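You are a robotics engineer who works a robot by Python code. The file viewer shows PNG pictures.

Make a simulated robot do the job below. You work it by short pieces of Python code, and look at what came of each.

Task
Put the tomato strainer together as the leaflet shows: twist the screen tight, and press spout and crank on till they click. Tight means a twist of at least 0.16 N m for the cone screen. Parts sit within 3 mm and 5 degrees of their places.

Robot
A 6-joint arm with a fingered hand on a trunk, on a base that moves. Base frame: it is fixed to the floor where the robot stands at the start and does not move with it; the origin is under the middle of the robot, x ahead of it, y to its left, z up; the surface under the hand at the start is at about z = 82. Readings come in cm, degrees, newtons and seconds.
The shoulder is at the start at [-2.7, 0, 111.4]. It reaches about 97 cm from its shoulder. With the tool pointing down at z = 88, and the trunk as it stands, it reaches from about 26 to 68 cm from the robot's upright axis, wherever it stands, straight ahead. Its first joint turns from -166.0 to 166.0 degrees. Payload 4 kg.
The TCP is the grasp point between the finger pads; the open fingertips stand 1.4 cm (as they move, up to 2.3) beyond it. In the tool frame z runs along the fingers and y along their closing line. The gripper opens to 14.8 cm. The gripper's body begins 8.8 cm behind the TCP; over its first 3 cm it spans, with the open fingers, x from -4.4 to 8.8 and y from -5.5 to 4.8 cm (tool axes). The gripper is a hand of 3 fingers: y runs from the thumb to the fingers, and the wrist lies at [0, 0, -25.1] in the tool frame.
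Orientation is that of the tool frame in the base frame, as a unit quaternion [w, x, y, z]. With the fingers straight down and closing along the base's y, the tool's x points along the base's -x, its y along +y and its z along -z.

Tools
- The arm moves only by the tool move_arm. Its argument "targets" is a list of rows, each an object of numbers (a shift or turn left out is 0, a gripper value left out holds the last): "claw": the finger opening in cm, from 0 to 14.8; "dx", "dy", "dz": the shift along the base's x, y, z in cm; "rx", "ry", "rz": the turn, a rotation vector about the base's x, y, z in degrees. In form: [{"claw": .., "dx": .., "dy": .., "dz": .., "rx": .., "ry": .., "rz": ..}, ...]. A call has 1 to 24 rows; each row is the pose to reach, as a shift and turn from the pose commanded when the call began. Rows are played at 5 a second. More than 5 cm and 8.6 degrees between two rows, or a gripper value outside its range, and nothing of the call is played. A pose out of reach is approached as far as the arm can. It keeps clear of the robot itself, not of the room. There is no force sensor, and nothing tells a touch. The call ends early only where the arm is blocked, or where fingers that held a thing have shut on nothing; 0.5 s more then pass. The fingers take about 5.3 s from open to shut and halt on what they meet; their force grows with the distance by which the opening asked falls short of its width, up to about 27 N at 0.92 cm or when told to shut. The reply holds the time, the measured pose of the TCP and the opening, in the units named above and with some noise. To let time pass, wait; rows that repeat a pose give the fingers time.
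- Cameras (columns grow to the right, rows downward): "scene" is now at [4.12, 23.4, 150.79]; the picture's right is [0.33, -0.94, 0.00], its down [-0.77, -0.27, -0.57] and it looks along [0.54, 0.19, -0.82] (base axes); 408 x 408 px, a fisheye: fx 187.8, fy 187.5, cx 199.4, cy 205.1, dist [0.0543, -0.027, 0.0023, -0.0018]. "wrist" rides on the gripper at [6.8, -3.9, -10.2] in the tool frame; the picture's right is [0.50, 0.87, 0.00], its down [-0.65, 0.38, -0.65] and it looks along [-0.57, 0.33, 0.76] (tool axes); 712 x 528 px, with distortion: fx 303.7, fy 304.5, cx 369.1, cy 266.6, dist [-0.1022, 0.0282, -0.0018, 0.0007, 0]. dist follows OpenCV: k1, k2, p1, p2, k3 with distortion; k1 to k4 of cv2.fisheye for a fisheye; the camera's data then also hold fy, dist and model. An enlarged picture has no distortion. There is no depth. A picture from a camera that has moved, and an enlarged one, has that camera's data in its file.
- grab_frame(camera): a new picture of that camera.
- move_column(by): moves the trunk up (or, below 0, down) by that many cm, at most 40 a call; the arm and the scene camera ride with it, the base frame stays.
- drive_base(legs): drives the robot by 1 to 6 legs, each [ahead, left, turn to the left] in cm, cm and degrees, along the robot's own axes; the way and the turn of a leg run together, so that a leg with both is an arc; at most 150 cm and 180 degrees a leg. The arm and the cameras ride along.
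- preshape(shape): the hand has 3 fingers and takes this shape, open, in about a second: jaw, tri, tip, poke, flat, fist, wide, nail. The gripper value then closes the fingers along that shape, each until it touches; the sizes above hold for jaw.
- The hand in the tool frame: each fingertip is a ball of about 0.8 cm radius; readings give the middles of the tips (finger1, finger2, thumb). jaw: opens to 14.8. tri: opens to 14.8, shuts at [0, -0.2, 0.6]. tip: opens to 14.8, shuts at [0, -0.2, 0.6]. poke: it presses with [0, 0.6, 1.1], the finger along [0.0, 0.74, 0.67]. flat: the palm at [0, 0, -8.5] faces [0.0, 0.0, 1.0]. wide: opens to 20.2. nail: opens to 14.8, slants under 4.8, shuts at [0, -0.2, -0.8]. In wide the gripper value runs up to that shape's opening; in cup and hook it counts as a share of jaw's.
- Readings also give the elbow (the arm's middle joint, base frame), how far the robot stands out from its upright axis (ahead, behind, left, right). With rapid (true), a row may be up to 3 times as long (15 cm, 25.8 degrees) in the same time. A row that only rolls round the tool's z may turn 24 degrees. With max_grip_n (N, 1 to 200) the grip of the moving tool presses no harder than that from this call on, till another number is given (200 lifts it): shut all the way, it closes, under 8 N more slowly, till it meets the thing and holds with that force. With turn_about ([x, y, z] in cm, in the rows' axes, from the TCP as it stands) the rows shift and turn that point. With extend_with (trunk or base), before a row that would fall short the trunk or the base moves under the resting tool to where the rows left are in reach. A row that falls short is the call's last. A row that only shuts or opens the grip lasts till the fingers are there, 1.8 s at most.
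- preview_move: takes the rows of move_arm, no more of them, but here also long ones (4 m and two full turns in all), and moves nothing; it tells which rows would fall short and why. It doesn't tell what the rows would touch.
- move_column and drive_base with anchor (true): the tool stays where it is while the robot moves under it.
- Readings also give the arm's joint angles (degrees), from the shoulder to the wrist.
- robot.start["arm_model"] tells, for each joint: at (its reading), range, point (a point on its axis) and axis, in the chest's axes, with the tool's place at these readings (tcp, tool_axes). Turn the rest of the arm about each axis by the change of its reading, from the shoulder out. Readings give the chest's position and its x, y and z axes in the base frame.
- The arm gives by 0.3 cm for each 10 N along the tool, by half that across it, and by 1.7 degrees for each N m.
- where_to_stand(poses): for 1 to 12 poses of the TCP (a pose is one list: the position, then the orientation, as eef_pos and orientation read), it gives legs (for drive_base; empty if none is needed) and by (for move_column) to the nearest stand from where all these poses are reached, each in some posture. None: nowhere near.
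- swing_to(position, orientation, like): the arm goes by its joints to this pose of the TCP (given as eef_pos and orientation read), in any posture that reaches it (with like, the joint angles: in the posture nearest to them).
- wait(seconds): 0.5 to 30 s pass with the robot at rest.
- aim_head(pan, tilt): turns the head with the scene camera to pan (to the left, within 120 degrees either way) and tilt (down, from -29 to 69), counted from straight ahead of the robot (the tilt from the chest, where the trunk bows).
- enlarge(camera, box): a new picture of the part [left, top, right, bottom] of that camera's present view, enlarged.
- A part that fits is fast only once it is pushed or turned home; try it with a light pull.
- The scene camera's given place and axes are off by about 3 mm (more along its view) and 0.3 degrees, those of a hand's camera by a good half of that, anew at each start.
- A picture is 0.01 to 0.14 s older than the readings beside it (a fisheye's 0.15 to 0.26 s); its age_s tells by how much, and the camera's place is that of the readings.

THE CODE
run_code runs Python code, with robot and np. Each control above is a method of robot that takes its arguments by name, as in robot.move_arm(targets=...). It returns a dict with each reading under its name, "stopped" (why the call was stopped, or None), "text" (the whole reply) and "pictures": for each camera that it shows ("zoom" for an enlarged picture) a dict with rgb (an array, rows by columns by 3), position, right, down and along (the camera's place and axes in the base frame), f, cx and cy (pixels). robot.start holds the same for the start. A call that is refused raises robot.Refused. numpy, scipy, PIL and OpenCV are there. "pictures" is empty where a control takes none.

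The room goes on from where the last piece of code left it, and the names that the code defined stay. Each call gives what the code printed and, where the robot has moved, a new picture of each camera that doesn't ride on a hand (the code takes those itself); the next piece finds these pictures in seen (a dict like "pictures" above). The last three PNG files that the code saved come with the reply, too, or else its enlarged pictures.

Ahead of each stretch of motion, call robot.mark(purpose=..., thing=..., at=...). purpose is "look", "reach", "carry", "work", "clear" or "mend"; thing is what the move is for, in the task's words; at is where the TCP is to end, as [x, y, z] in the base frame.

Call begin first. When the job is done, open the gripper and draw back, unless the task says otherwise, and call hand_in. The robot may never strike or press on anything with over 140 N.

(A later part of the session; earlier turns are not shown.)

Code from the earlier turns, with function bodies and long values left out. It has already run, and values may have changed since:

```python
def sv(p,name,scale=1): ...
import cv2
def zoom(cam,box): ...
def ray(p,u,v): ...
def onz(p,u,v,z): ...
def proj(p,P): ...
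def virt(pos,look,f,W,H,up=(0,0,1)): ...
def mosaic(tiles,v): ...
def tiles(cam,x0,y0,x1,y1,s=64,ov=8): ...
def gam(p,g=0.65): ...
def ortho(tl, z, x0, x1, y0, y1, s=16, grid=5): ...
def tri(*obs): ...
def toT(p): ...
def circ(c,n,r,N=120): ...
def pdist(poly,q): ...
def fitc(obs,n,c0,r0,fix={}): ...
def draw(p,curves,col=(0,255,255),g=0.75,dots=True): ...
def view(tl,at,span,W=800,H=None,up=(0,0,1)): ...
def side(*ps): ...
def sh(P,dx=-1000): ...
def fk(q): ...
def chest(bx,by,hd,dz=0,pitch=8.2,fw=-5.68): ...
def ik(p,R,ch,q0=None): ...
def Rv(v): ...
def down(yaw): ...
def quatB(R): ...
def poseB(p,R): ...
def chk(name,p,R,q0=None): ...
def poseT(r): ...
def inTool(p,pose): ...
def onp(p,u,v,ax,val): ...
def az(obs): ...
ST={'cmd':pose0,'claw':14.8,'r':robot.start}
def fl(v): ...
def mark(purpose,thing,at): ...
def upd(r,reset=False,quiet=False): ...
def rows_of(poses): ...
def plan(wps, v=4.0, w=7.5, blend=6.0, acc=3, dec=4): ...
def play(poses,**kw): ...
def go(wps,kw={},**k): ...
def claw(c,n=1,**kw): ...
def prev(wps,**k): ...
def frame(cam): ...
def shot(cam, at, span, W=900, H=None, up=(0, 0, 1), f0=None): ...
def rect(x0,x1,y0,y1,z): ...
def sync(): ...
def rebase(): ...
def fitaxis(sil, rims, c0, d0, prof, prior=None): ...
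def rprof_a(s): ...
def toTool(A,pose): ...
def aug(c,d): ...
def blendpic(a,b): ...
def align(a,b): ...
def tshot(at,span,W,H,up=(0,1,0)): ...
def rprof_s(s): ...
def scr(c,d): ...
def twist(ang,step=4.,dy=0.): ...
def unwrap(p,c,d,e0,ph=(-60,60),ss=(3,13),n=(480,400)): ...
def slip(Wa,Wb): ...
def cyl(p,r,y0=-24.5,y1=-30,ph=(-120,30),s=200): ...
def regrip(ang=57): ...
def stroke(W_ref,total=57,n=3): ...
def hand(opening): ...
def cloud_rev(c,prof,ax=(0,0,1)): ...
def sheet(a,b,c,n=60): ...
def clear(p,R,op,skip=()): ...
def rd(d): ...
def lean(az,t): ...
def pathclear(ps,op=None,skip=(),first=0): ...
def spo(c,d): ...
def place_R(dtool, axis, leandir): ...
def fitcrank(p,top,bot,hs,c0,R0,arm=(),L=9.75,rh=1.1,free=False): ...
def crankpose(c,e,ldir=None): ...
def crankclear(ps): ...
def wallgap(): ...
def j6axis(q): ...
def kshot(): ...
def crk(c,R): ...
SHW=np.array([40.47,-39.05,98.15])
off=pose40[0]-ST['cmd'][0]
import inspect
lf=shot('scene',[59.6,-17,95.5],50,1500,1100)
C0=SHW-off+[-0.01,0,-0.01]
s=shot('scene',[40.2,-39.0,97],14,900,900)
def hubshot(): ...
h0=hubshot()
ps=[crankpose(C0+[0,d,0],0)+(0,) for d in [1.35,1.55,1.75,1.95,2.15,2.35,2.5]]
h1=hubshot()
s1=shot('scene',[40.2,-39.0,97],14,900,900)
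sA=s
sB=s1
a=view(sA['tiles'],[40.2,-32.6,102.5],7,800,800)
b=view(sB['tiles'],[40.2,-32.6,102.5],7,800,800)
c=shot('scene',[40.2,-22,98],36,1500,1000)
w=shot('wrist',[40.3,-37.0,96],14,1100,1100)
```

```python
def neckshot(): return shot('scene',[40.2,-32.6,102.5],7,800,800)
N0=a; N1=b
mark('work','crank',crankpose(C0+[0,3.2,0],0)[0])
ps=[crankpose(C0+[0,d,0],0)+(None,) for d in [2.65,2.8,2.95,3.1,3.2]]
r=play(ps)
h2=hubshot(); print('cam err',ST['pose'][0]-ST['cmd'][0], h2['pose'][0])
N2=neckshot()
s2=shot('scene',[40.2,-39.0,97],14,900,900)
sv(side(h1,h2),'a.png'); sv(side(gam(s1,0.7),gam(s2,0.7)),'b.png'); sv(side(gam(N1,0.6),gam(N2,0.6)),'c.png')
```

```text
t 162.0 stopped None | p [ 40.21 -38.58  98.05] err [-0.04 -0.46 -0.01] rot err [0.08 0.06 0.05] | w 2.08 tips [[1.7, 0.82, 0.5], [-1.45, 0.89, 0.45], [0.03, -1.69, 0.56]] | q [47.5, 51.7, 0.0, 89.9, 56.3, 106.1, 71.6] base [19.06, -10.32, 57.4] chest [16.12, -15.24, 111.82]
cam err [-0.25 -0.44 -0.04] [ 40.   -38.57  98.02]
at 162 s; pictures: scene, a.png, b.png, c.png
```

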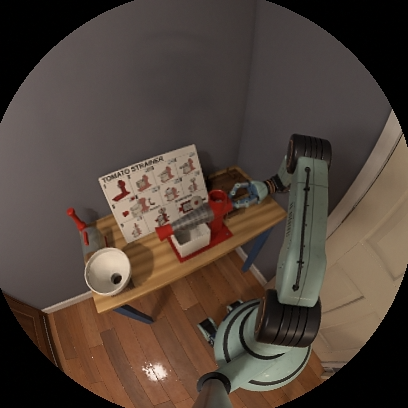

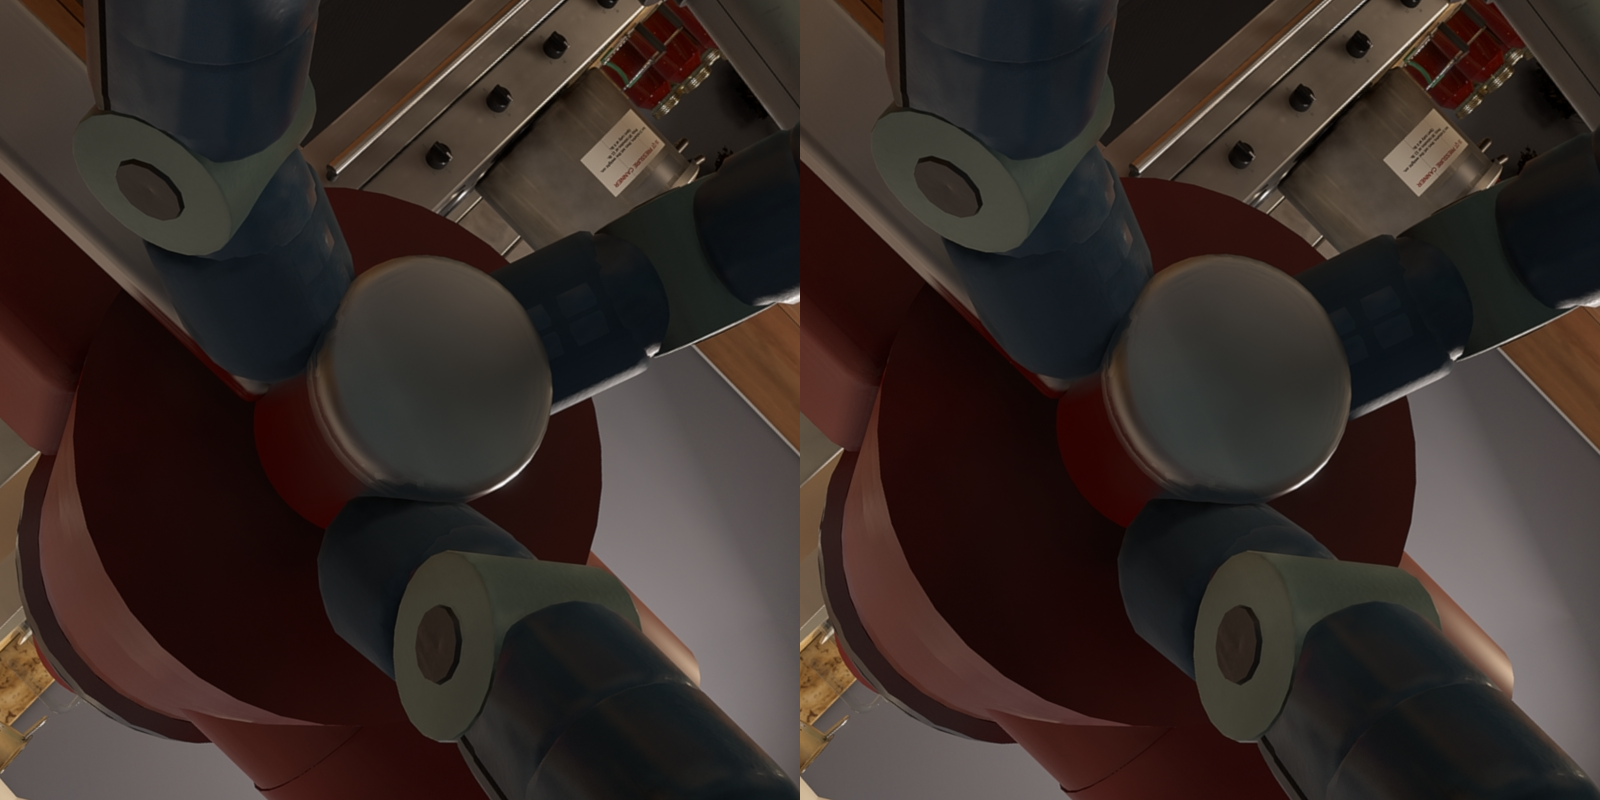

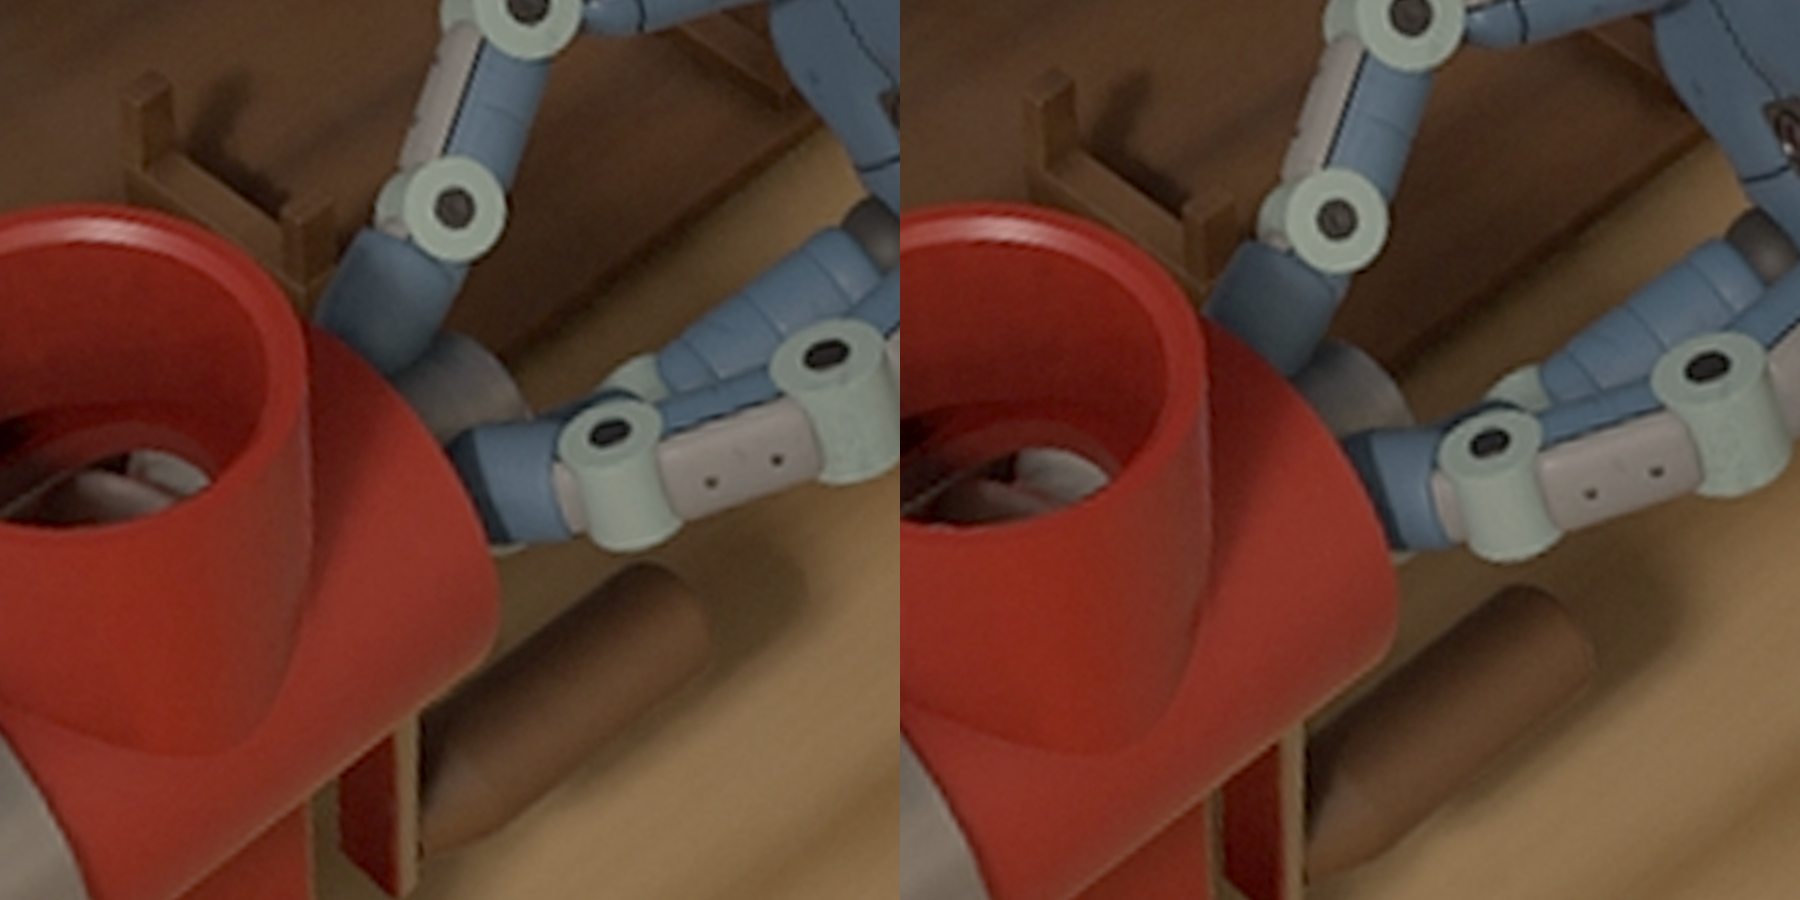

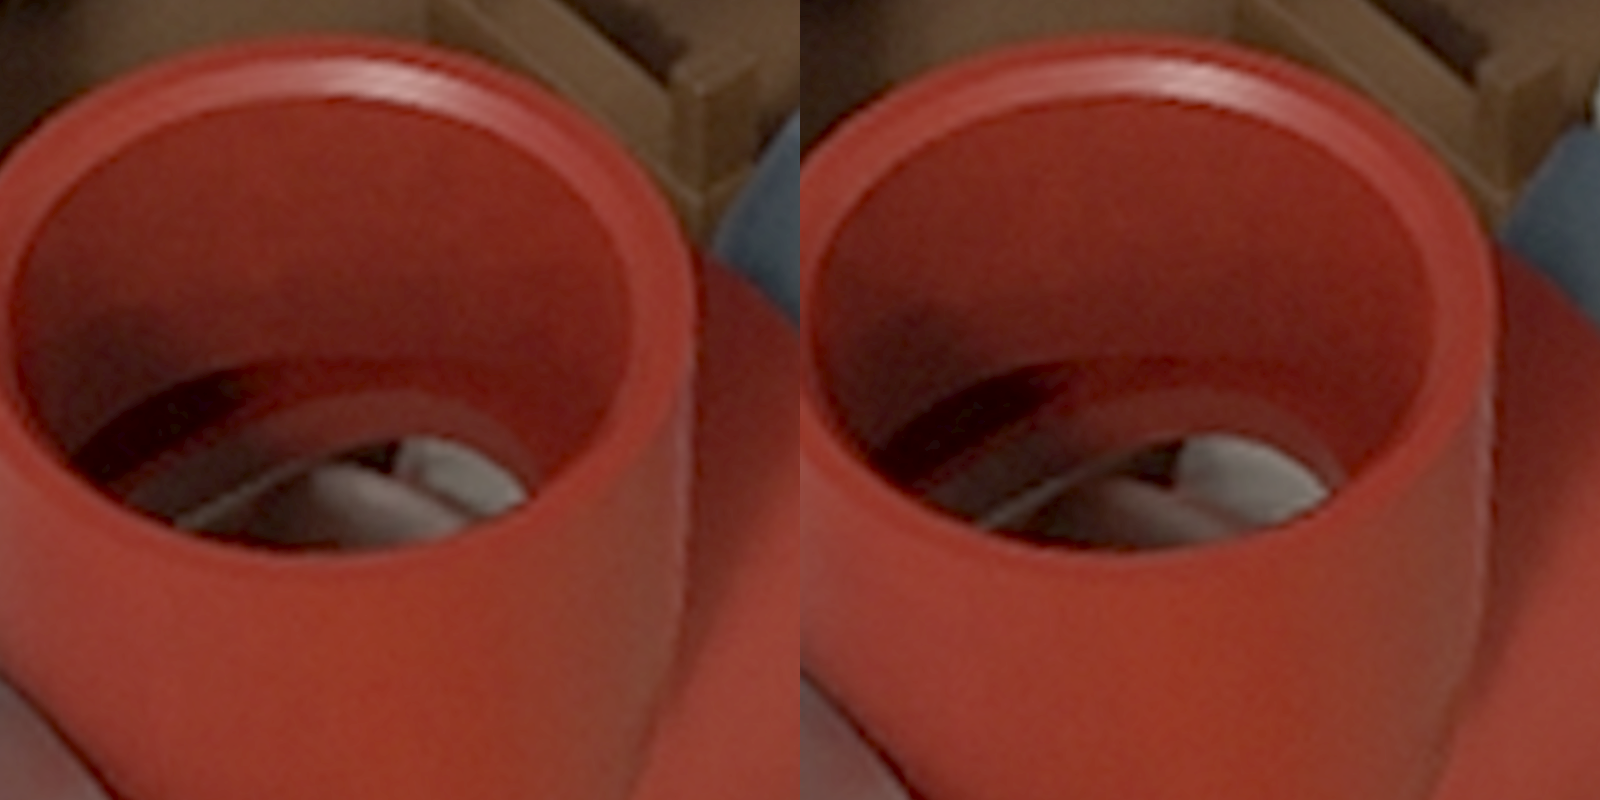

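```python
w2=shot('wrist',[40.3,-36.7,98.1],9,1300,1300); sv(gam(w2,0.45),'a.png')
lf=shot('scene',onp(lf,720,830,[59.6,-17,95.5],[-27,0,13.9]) if False else [55.6,-16.5,88.3],12,1000,1000); sv(gam(lf,0.7),'b.png')
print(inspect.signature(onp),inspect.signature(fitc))
```

```text
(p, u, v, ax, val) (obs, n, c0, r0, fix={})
at 162 s; pictures: a.png, b.png
```

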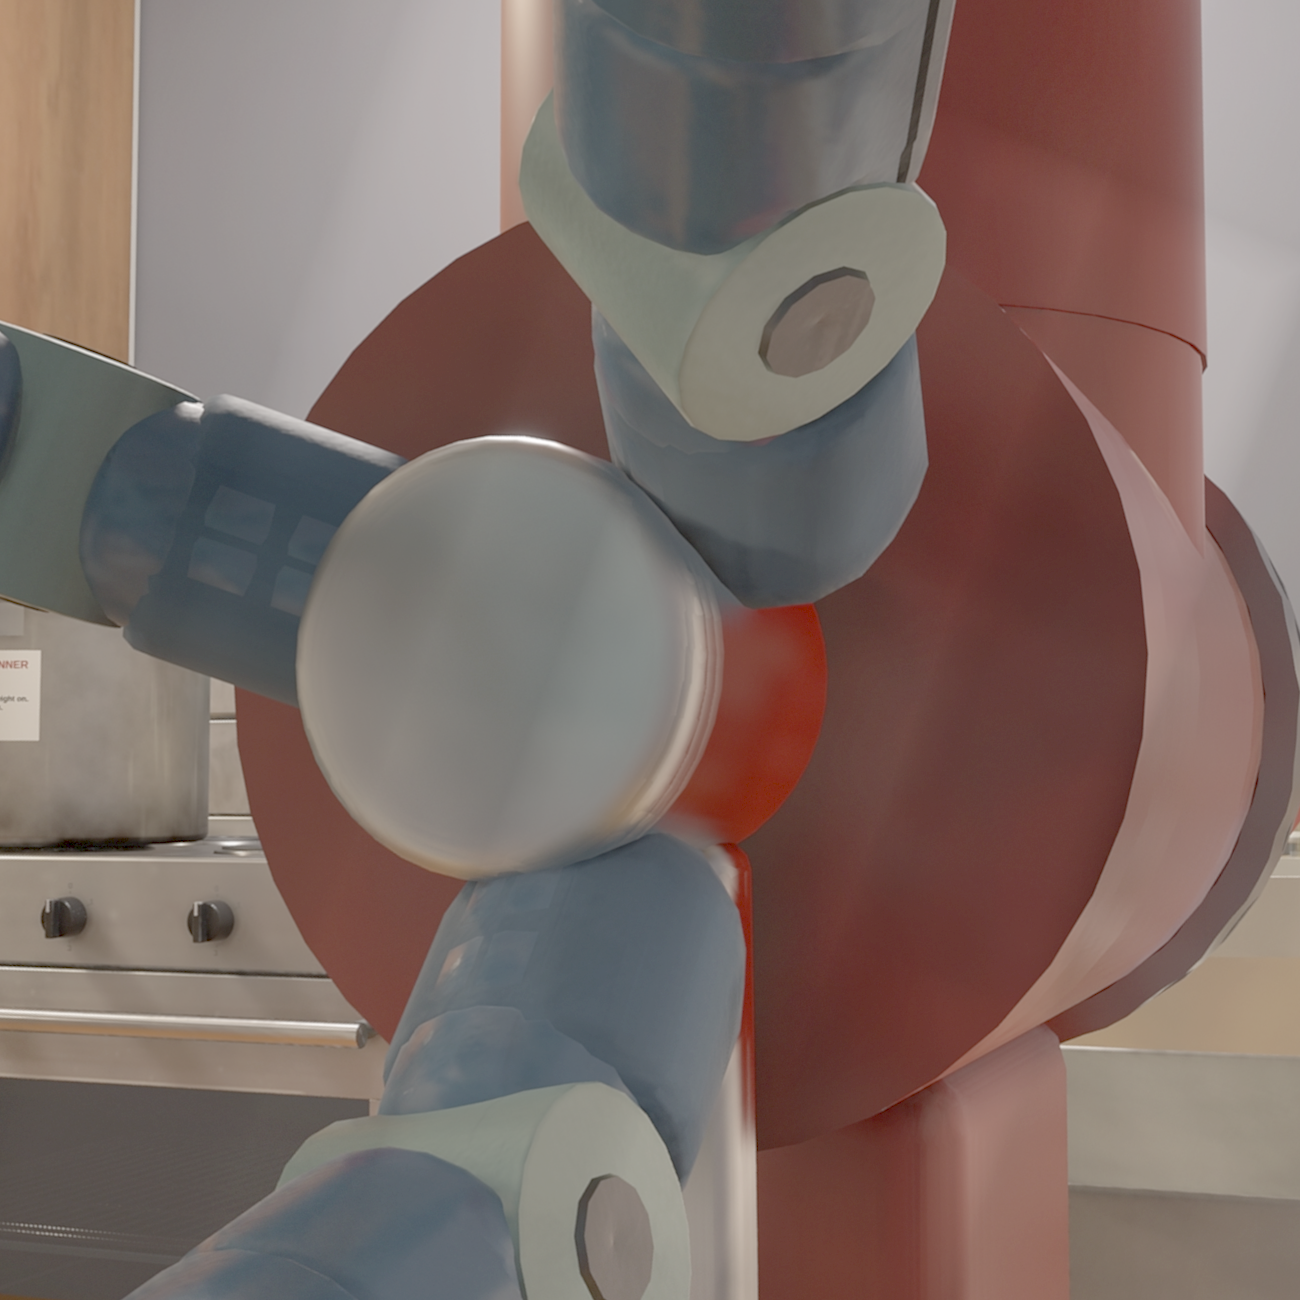

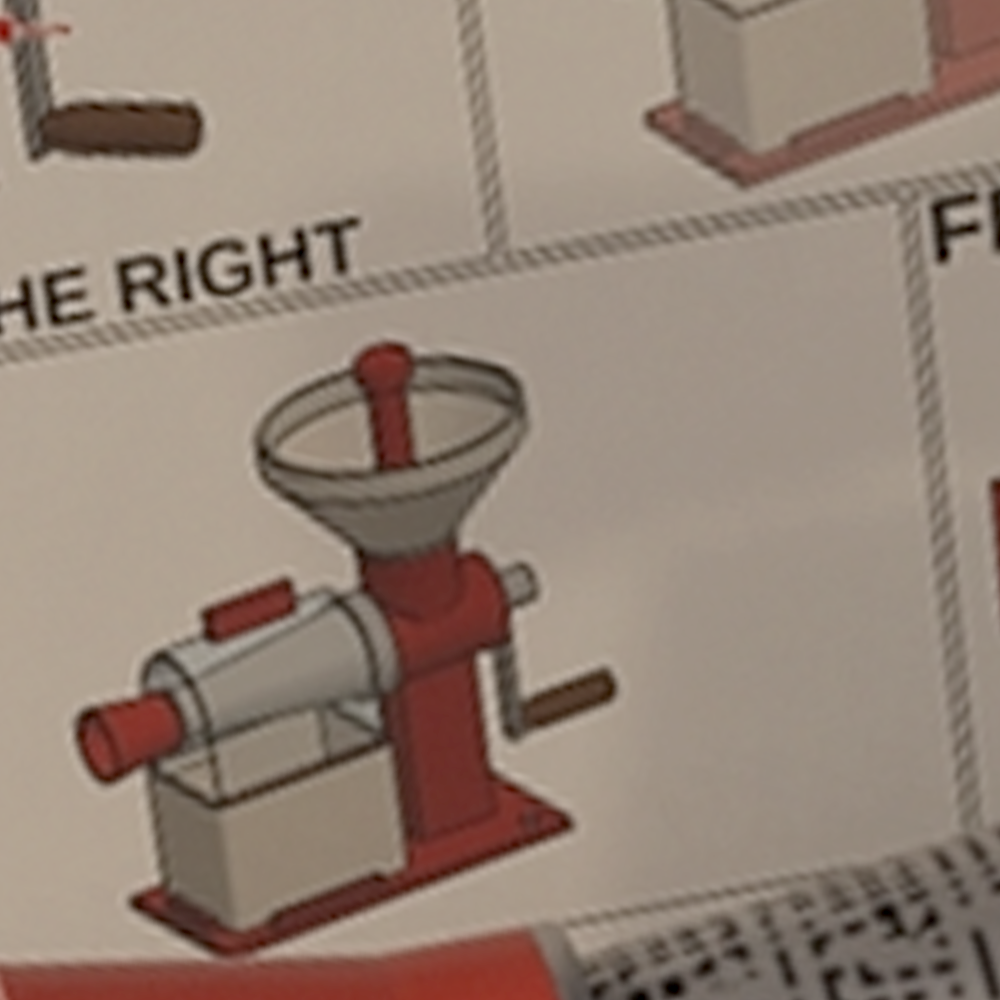

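```python
BF=[(526,221),(455,261),(402,302),(352,353),(306,420),(234,690),(238,750),(274,880),(330,980),(385,1042),(790,1143),(900,1103),(1000,1025),(1075,922),(1126,796),(1148,660),(1137,560),(1110,470),(1060,378)]
HBo=[(815,606),(826,660),(824,710),(808,760),(780,805),(745,838)]
HT=[(297,660),(306,600),(335,535),(380,481),(440,446),(520,435),(304,735),(340,805),(400,857),(470,879)]
for y in (-36.7,-36.4,-36.1):
    print(y); fitc([(w2,BF)],[0,1,0],[40.3,y,98.1],3.4,fix={1:y})
fitc([(w2,HT)],[0,1,0],[40.3,-39,98.1],1.3,fix={3:1.3})
for y in (-36.9,-36.7,-36.4,-36.1):
    fitc([(w2,HBo)],[0,1,0],[40.3,y,98.1],1.3,fix={3:1.3,1:y})
```

```text
-36.7
-36.4
-36.1
at 162 s; pictures: none, as the robot has not moved
```

```python
for y in (-36.7,-36.4,-36.1):
    print(y, fitc([(w2,BF)],[0,1,0],[40.3,y,98.1],3.4,fix={1:y}))
print('top',fitc([(w2,HT)],[0,1,0],[40.3,-39,98.1],1.3,fix={3:1.3}))
for y in (-37.1,-36.9,-36.7,-36.4,-36.1):
    print(fitc([(w2,HBo)],[0,1,0],[40.3,y,98.1],1.3,fix={3:1.3,1:y}))
```

```text
-36.7 (array([ 40.32, -36.7 ,  97.99,   3.36]), 1.2866603835272605)
-36.4 (array([ 40.2 , -36.4 ,  98.01,   3.43]), 1.2866603835271255)
-36.1 (array([ 40.09, -36.1 ,  98.03,   3.51]), 1.286660383527195)
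top (array([ 40.28, -39.2 ,  97.89,   1.3 ]), 1.2256226142794935)
(array([ 40.39, -37.1 ,  97.89,   1.3 ]), 0.19309728816699076)
(array([ 40.33, -36.9 ,  97.89,   1.3 ]), 0.3421575933055116)
(array([ 40.27, -36.7 ,  97.9 ,   1.3 ]), 0.5833715348274241)
(array([ 40.19, -36.4 ,  97.9 ,   1.3 ]), 0.98134653245962)
(array([ 40.1 , -36.1 ,  97.91,   1.3 ]), 1.3824839428747524)
at 162 s; pictures: none, as the robot has not moved
```

```python
mark('work','crank',crankpose(C0+[0,1.85,0],0)[0])
ps=[crankpose(C0+[0,d,0],0)+(None,) for d in [3.35,3.5]]
r=play(ps)
h3=hubshot(); print('cam err',ST['pose'][0]-ST['cmd'][0], h3['pose'][0]); N3=neckshot()
ps=[crankpose(C0+[0,d,0],0)+(None,) for d in [3.2,2.9,2.6,2.35,2.15,2.0,1.85]]
r=play(ps)
h4=hubshot(); print('cam err',ST['pose'][0]-ST['cmd'][0], h4['pose'][0]); N4=neckshot()
sv(side(h3,h4),'a.png'); sv(side(gam(N2,0.6),gam(N3,0.6)),'b.png'); sv(side(gam(N0,0.6),gam(N4,0.6)),'c.png')
```

```text
t 162.6 stopped None | p [ 40.19 -38.54  98.07] err [-0.06 -0.71  0.01] rot err [ 0.15  0.07 -0.23] | w 2.11 tips [[1.7, 0.82, 0.5], [-1.4, 0.77, 0.47], [0.03, -1.69, 0.56]] | q [47.5, 51.4, 0.0, 90.2, 56.3, 105.9, 71.4] base [19.06, -10.31, 57.4] chest [16.24, -15.25, 111.69]
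cam err [-0.26 -0.69 -0.03] [ 39.99 -38.52  98.03]
t 164.4 stopped None | p [ 40.22 -39.49  98.11] err [-0.03 -0.02  0.05] rot err [0.18 0.16 0.16] | w 2.08 tips [[1.48, 0.84, 0.61], [-1.63, 0.7, 0.48], [0.03, -1.69, 0.56]] | q [48.0, 52.5, 0.0, 87.8, 55.8, 107.2, 72.3] base [19.05, -10.31, 57.4] chest [16.08, -15.14, 111.82]
cam err [-0.14  0.13  0.01] [ 40.11 -39.34  98.07]
at 164 s; pictures: scene, a.png, b.png, c.png
```

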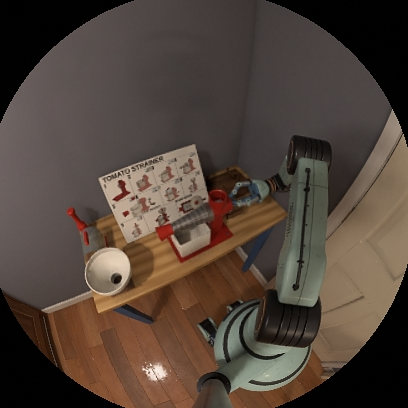

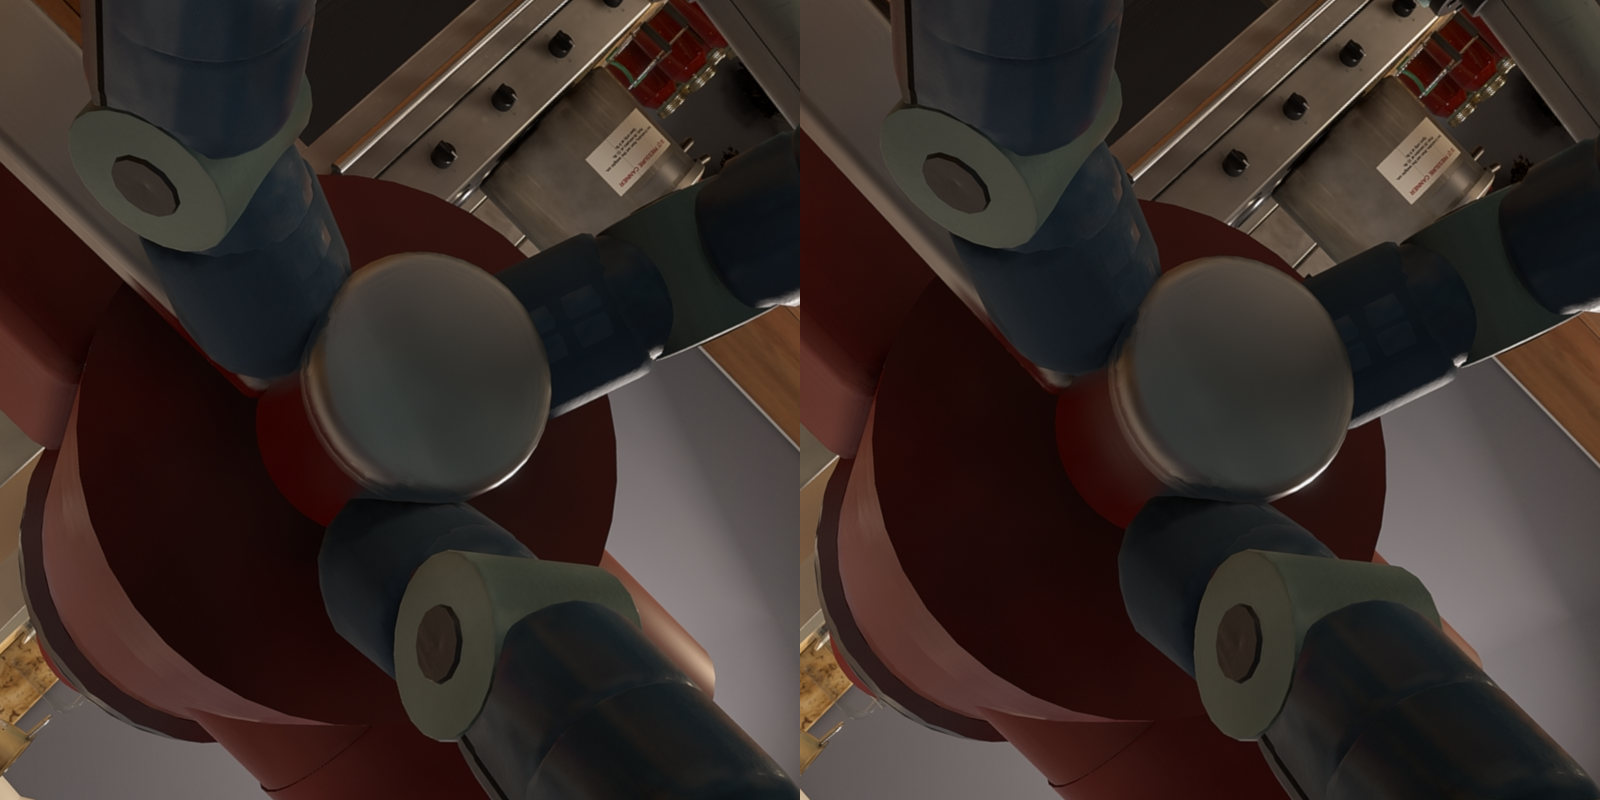

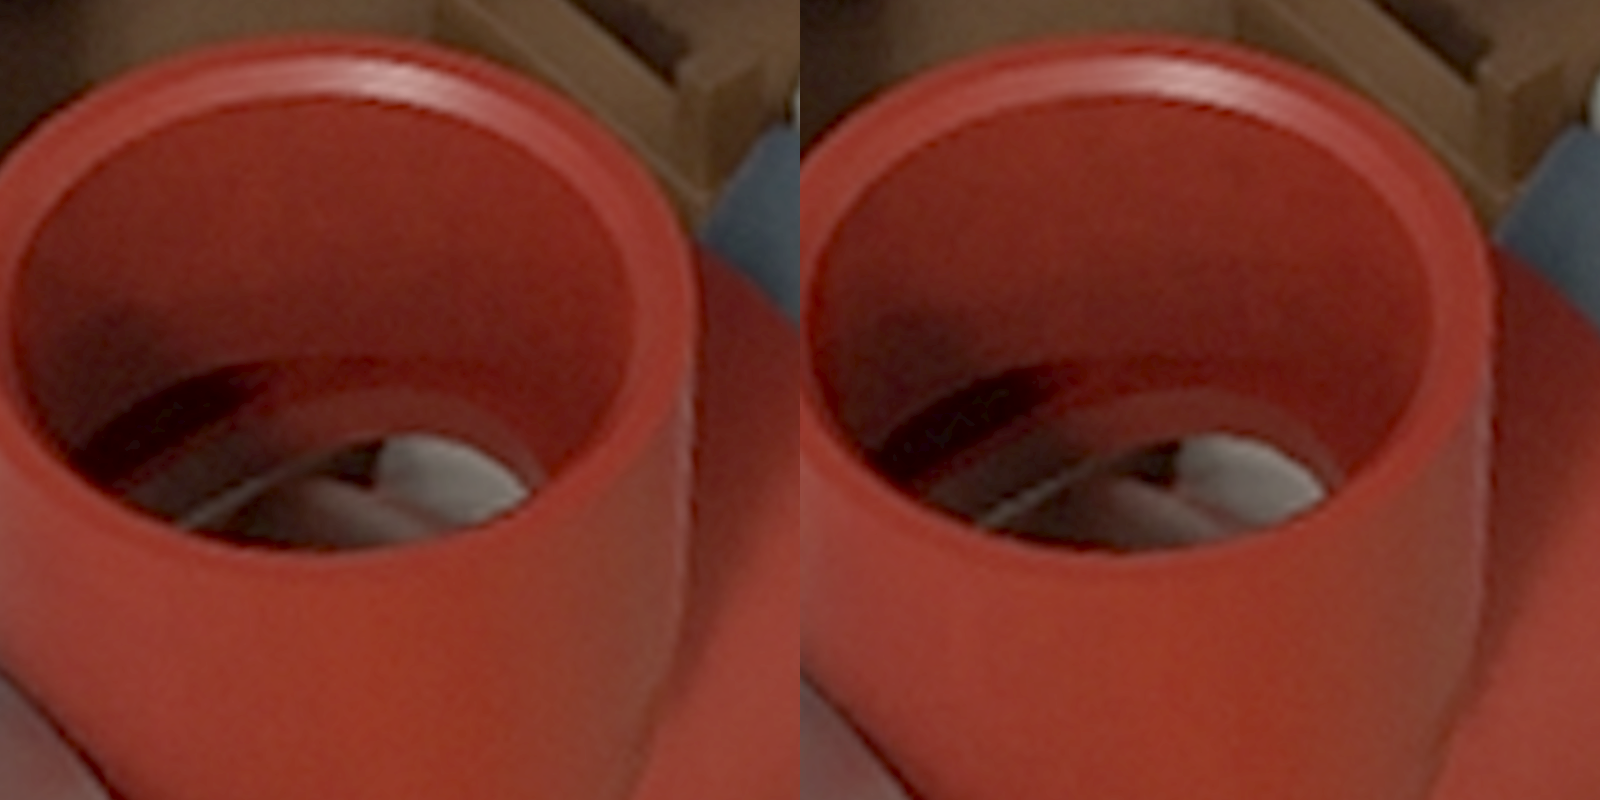

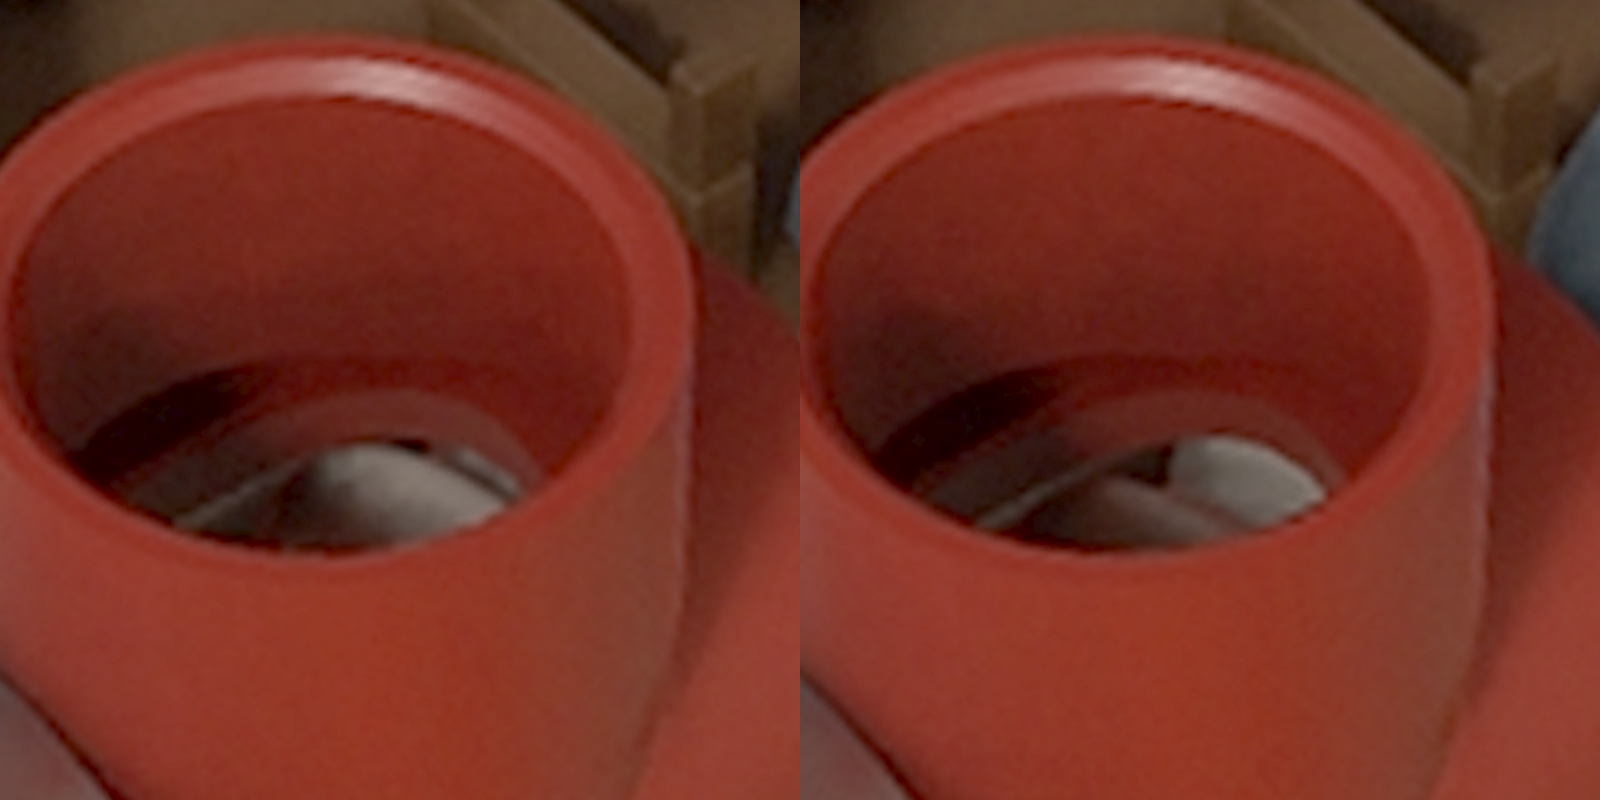

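```python
def sheet(names,h=420,cols=4):
    ims=[]
    for n in names:
        im=gam(globals()[n],0.7)['rgb']; k=min(h/im.shape[0],h*1.15/im.shape[1]); im=cv2.resize(im,None,fx=k,fy=k,interpolation=cv2.INTER_AREA)
        c=np.zeros((h,int(h*1.15)+1,3),'uint8'); c[:im.shape[0],:im.shape[1]]=im[:h]; cv2.putText(c,n,(5,22),0,0.8,(0,255,255),2); ims.append(c)
    while len(ims)%cols: ims.append(ims[0]*0)
    return dict(rgb=np.vstack([np.hstack(ims[i:i+cols]) for i in range(0,len(ims),cols)]))
sv(sheet(['vL','wL','s1L','w1L','w2A','w3A','w4L','s6A','w6','w10','w10b','s10']),'a.png')
sv(sheet(['w11b','s11','s12','s13','w14','s14','w15','w16','w17','s17','w18','s18']),'b.png')
sv(sheet(['w19','s19','w20','s20','w21','s21','s23','W28','w31','w32','w33','w40']),'c.png')
```

```text
at 164 s; pictures: a.png, b.png, c.png
```

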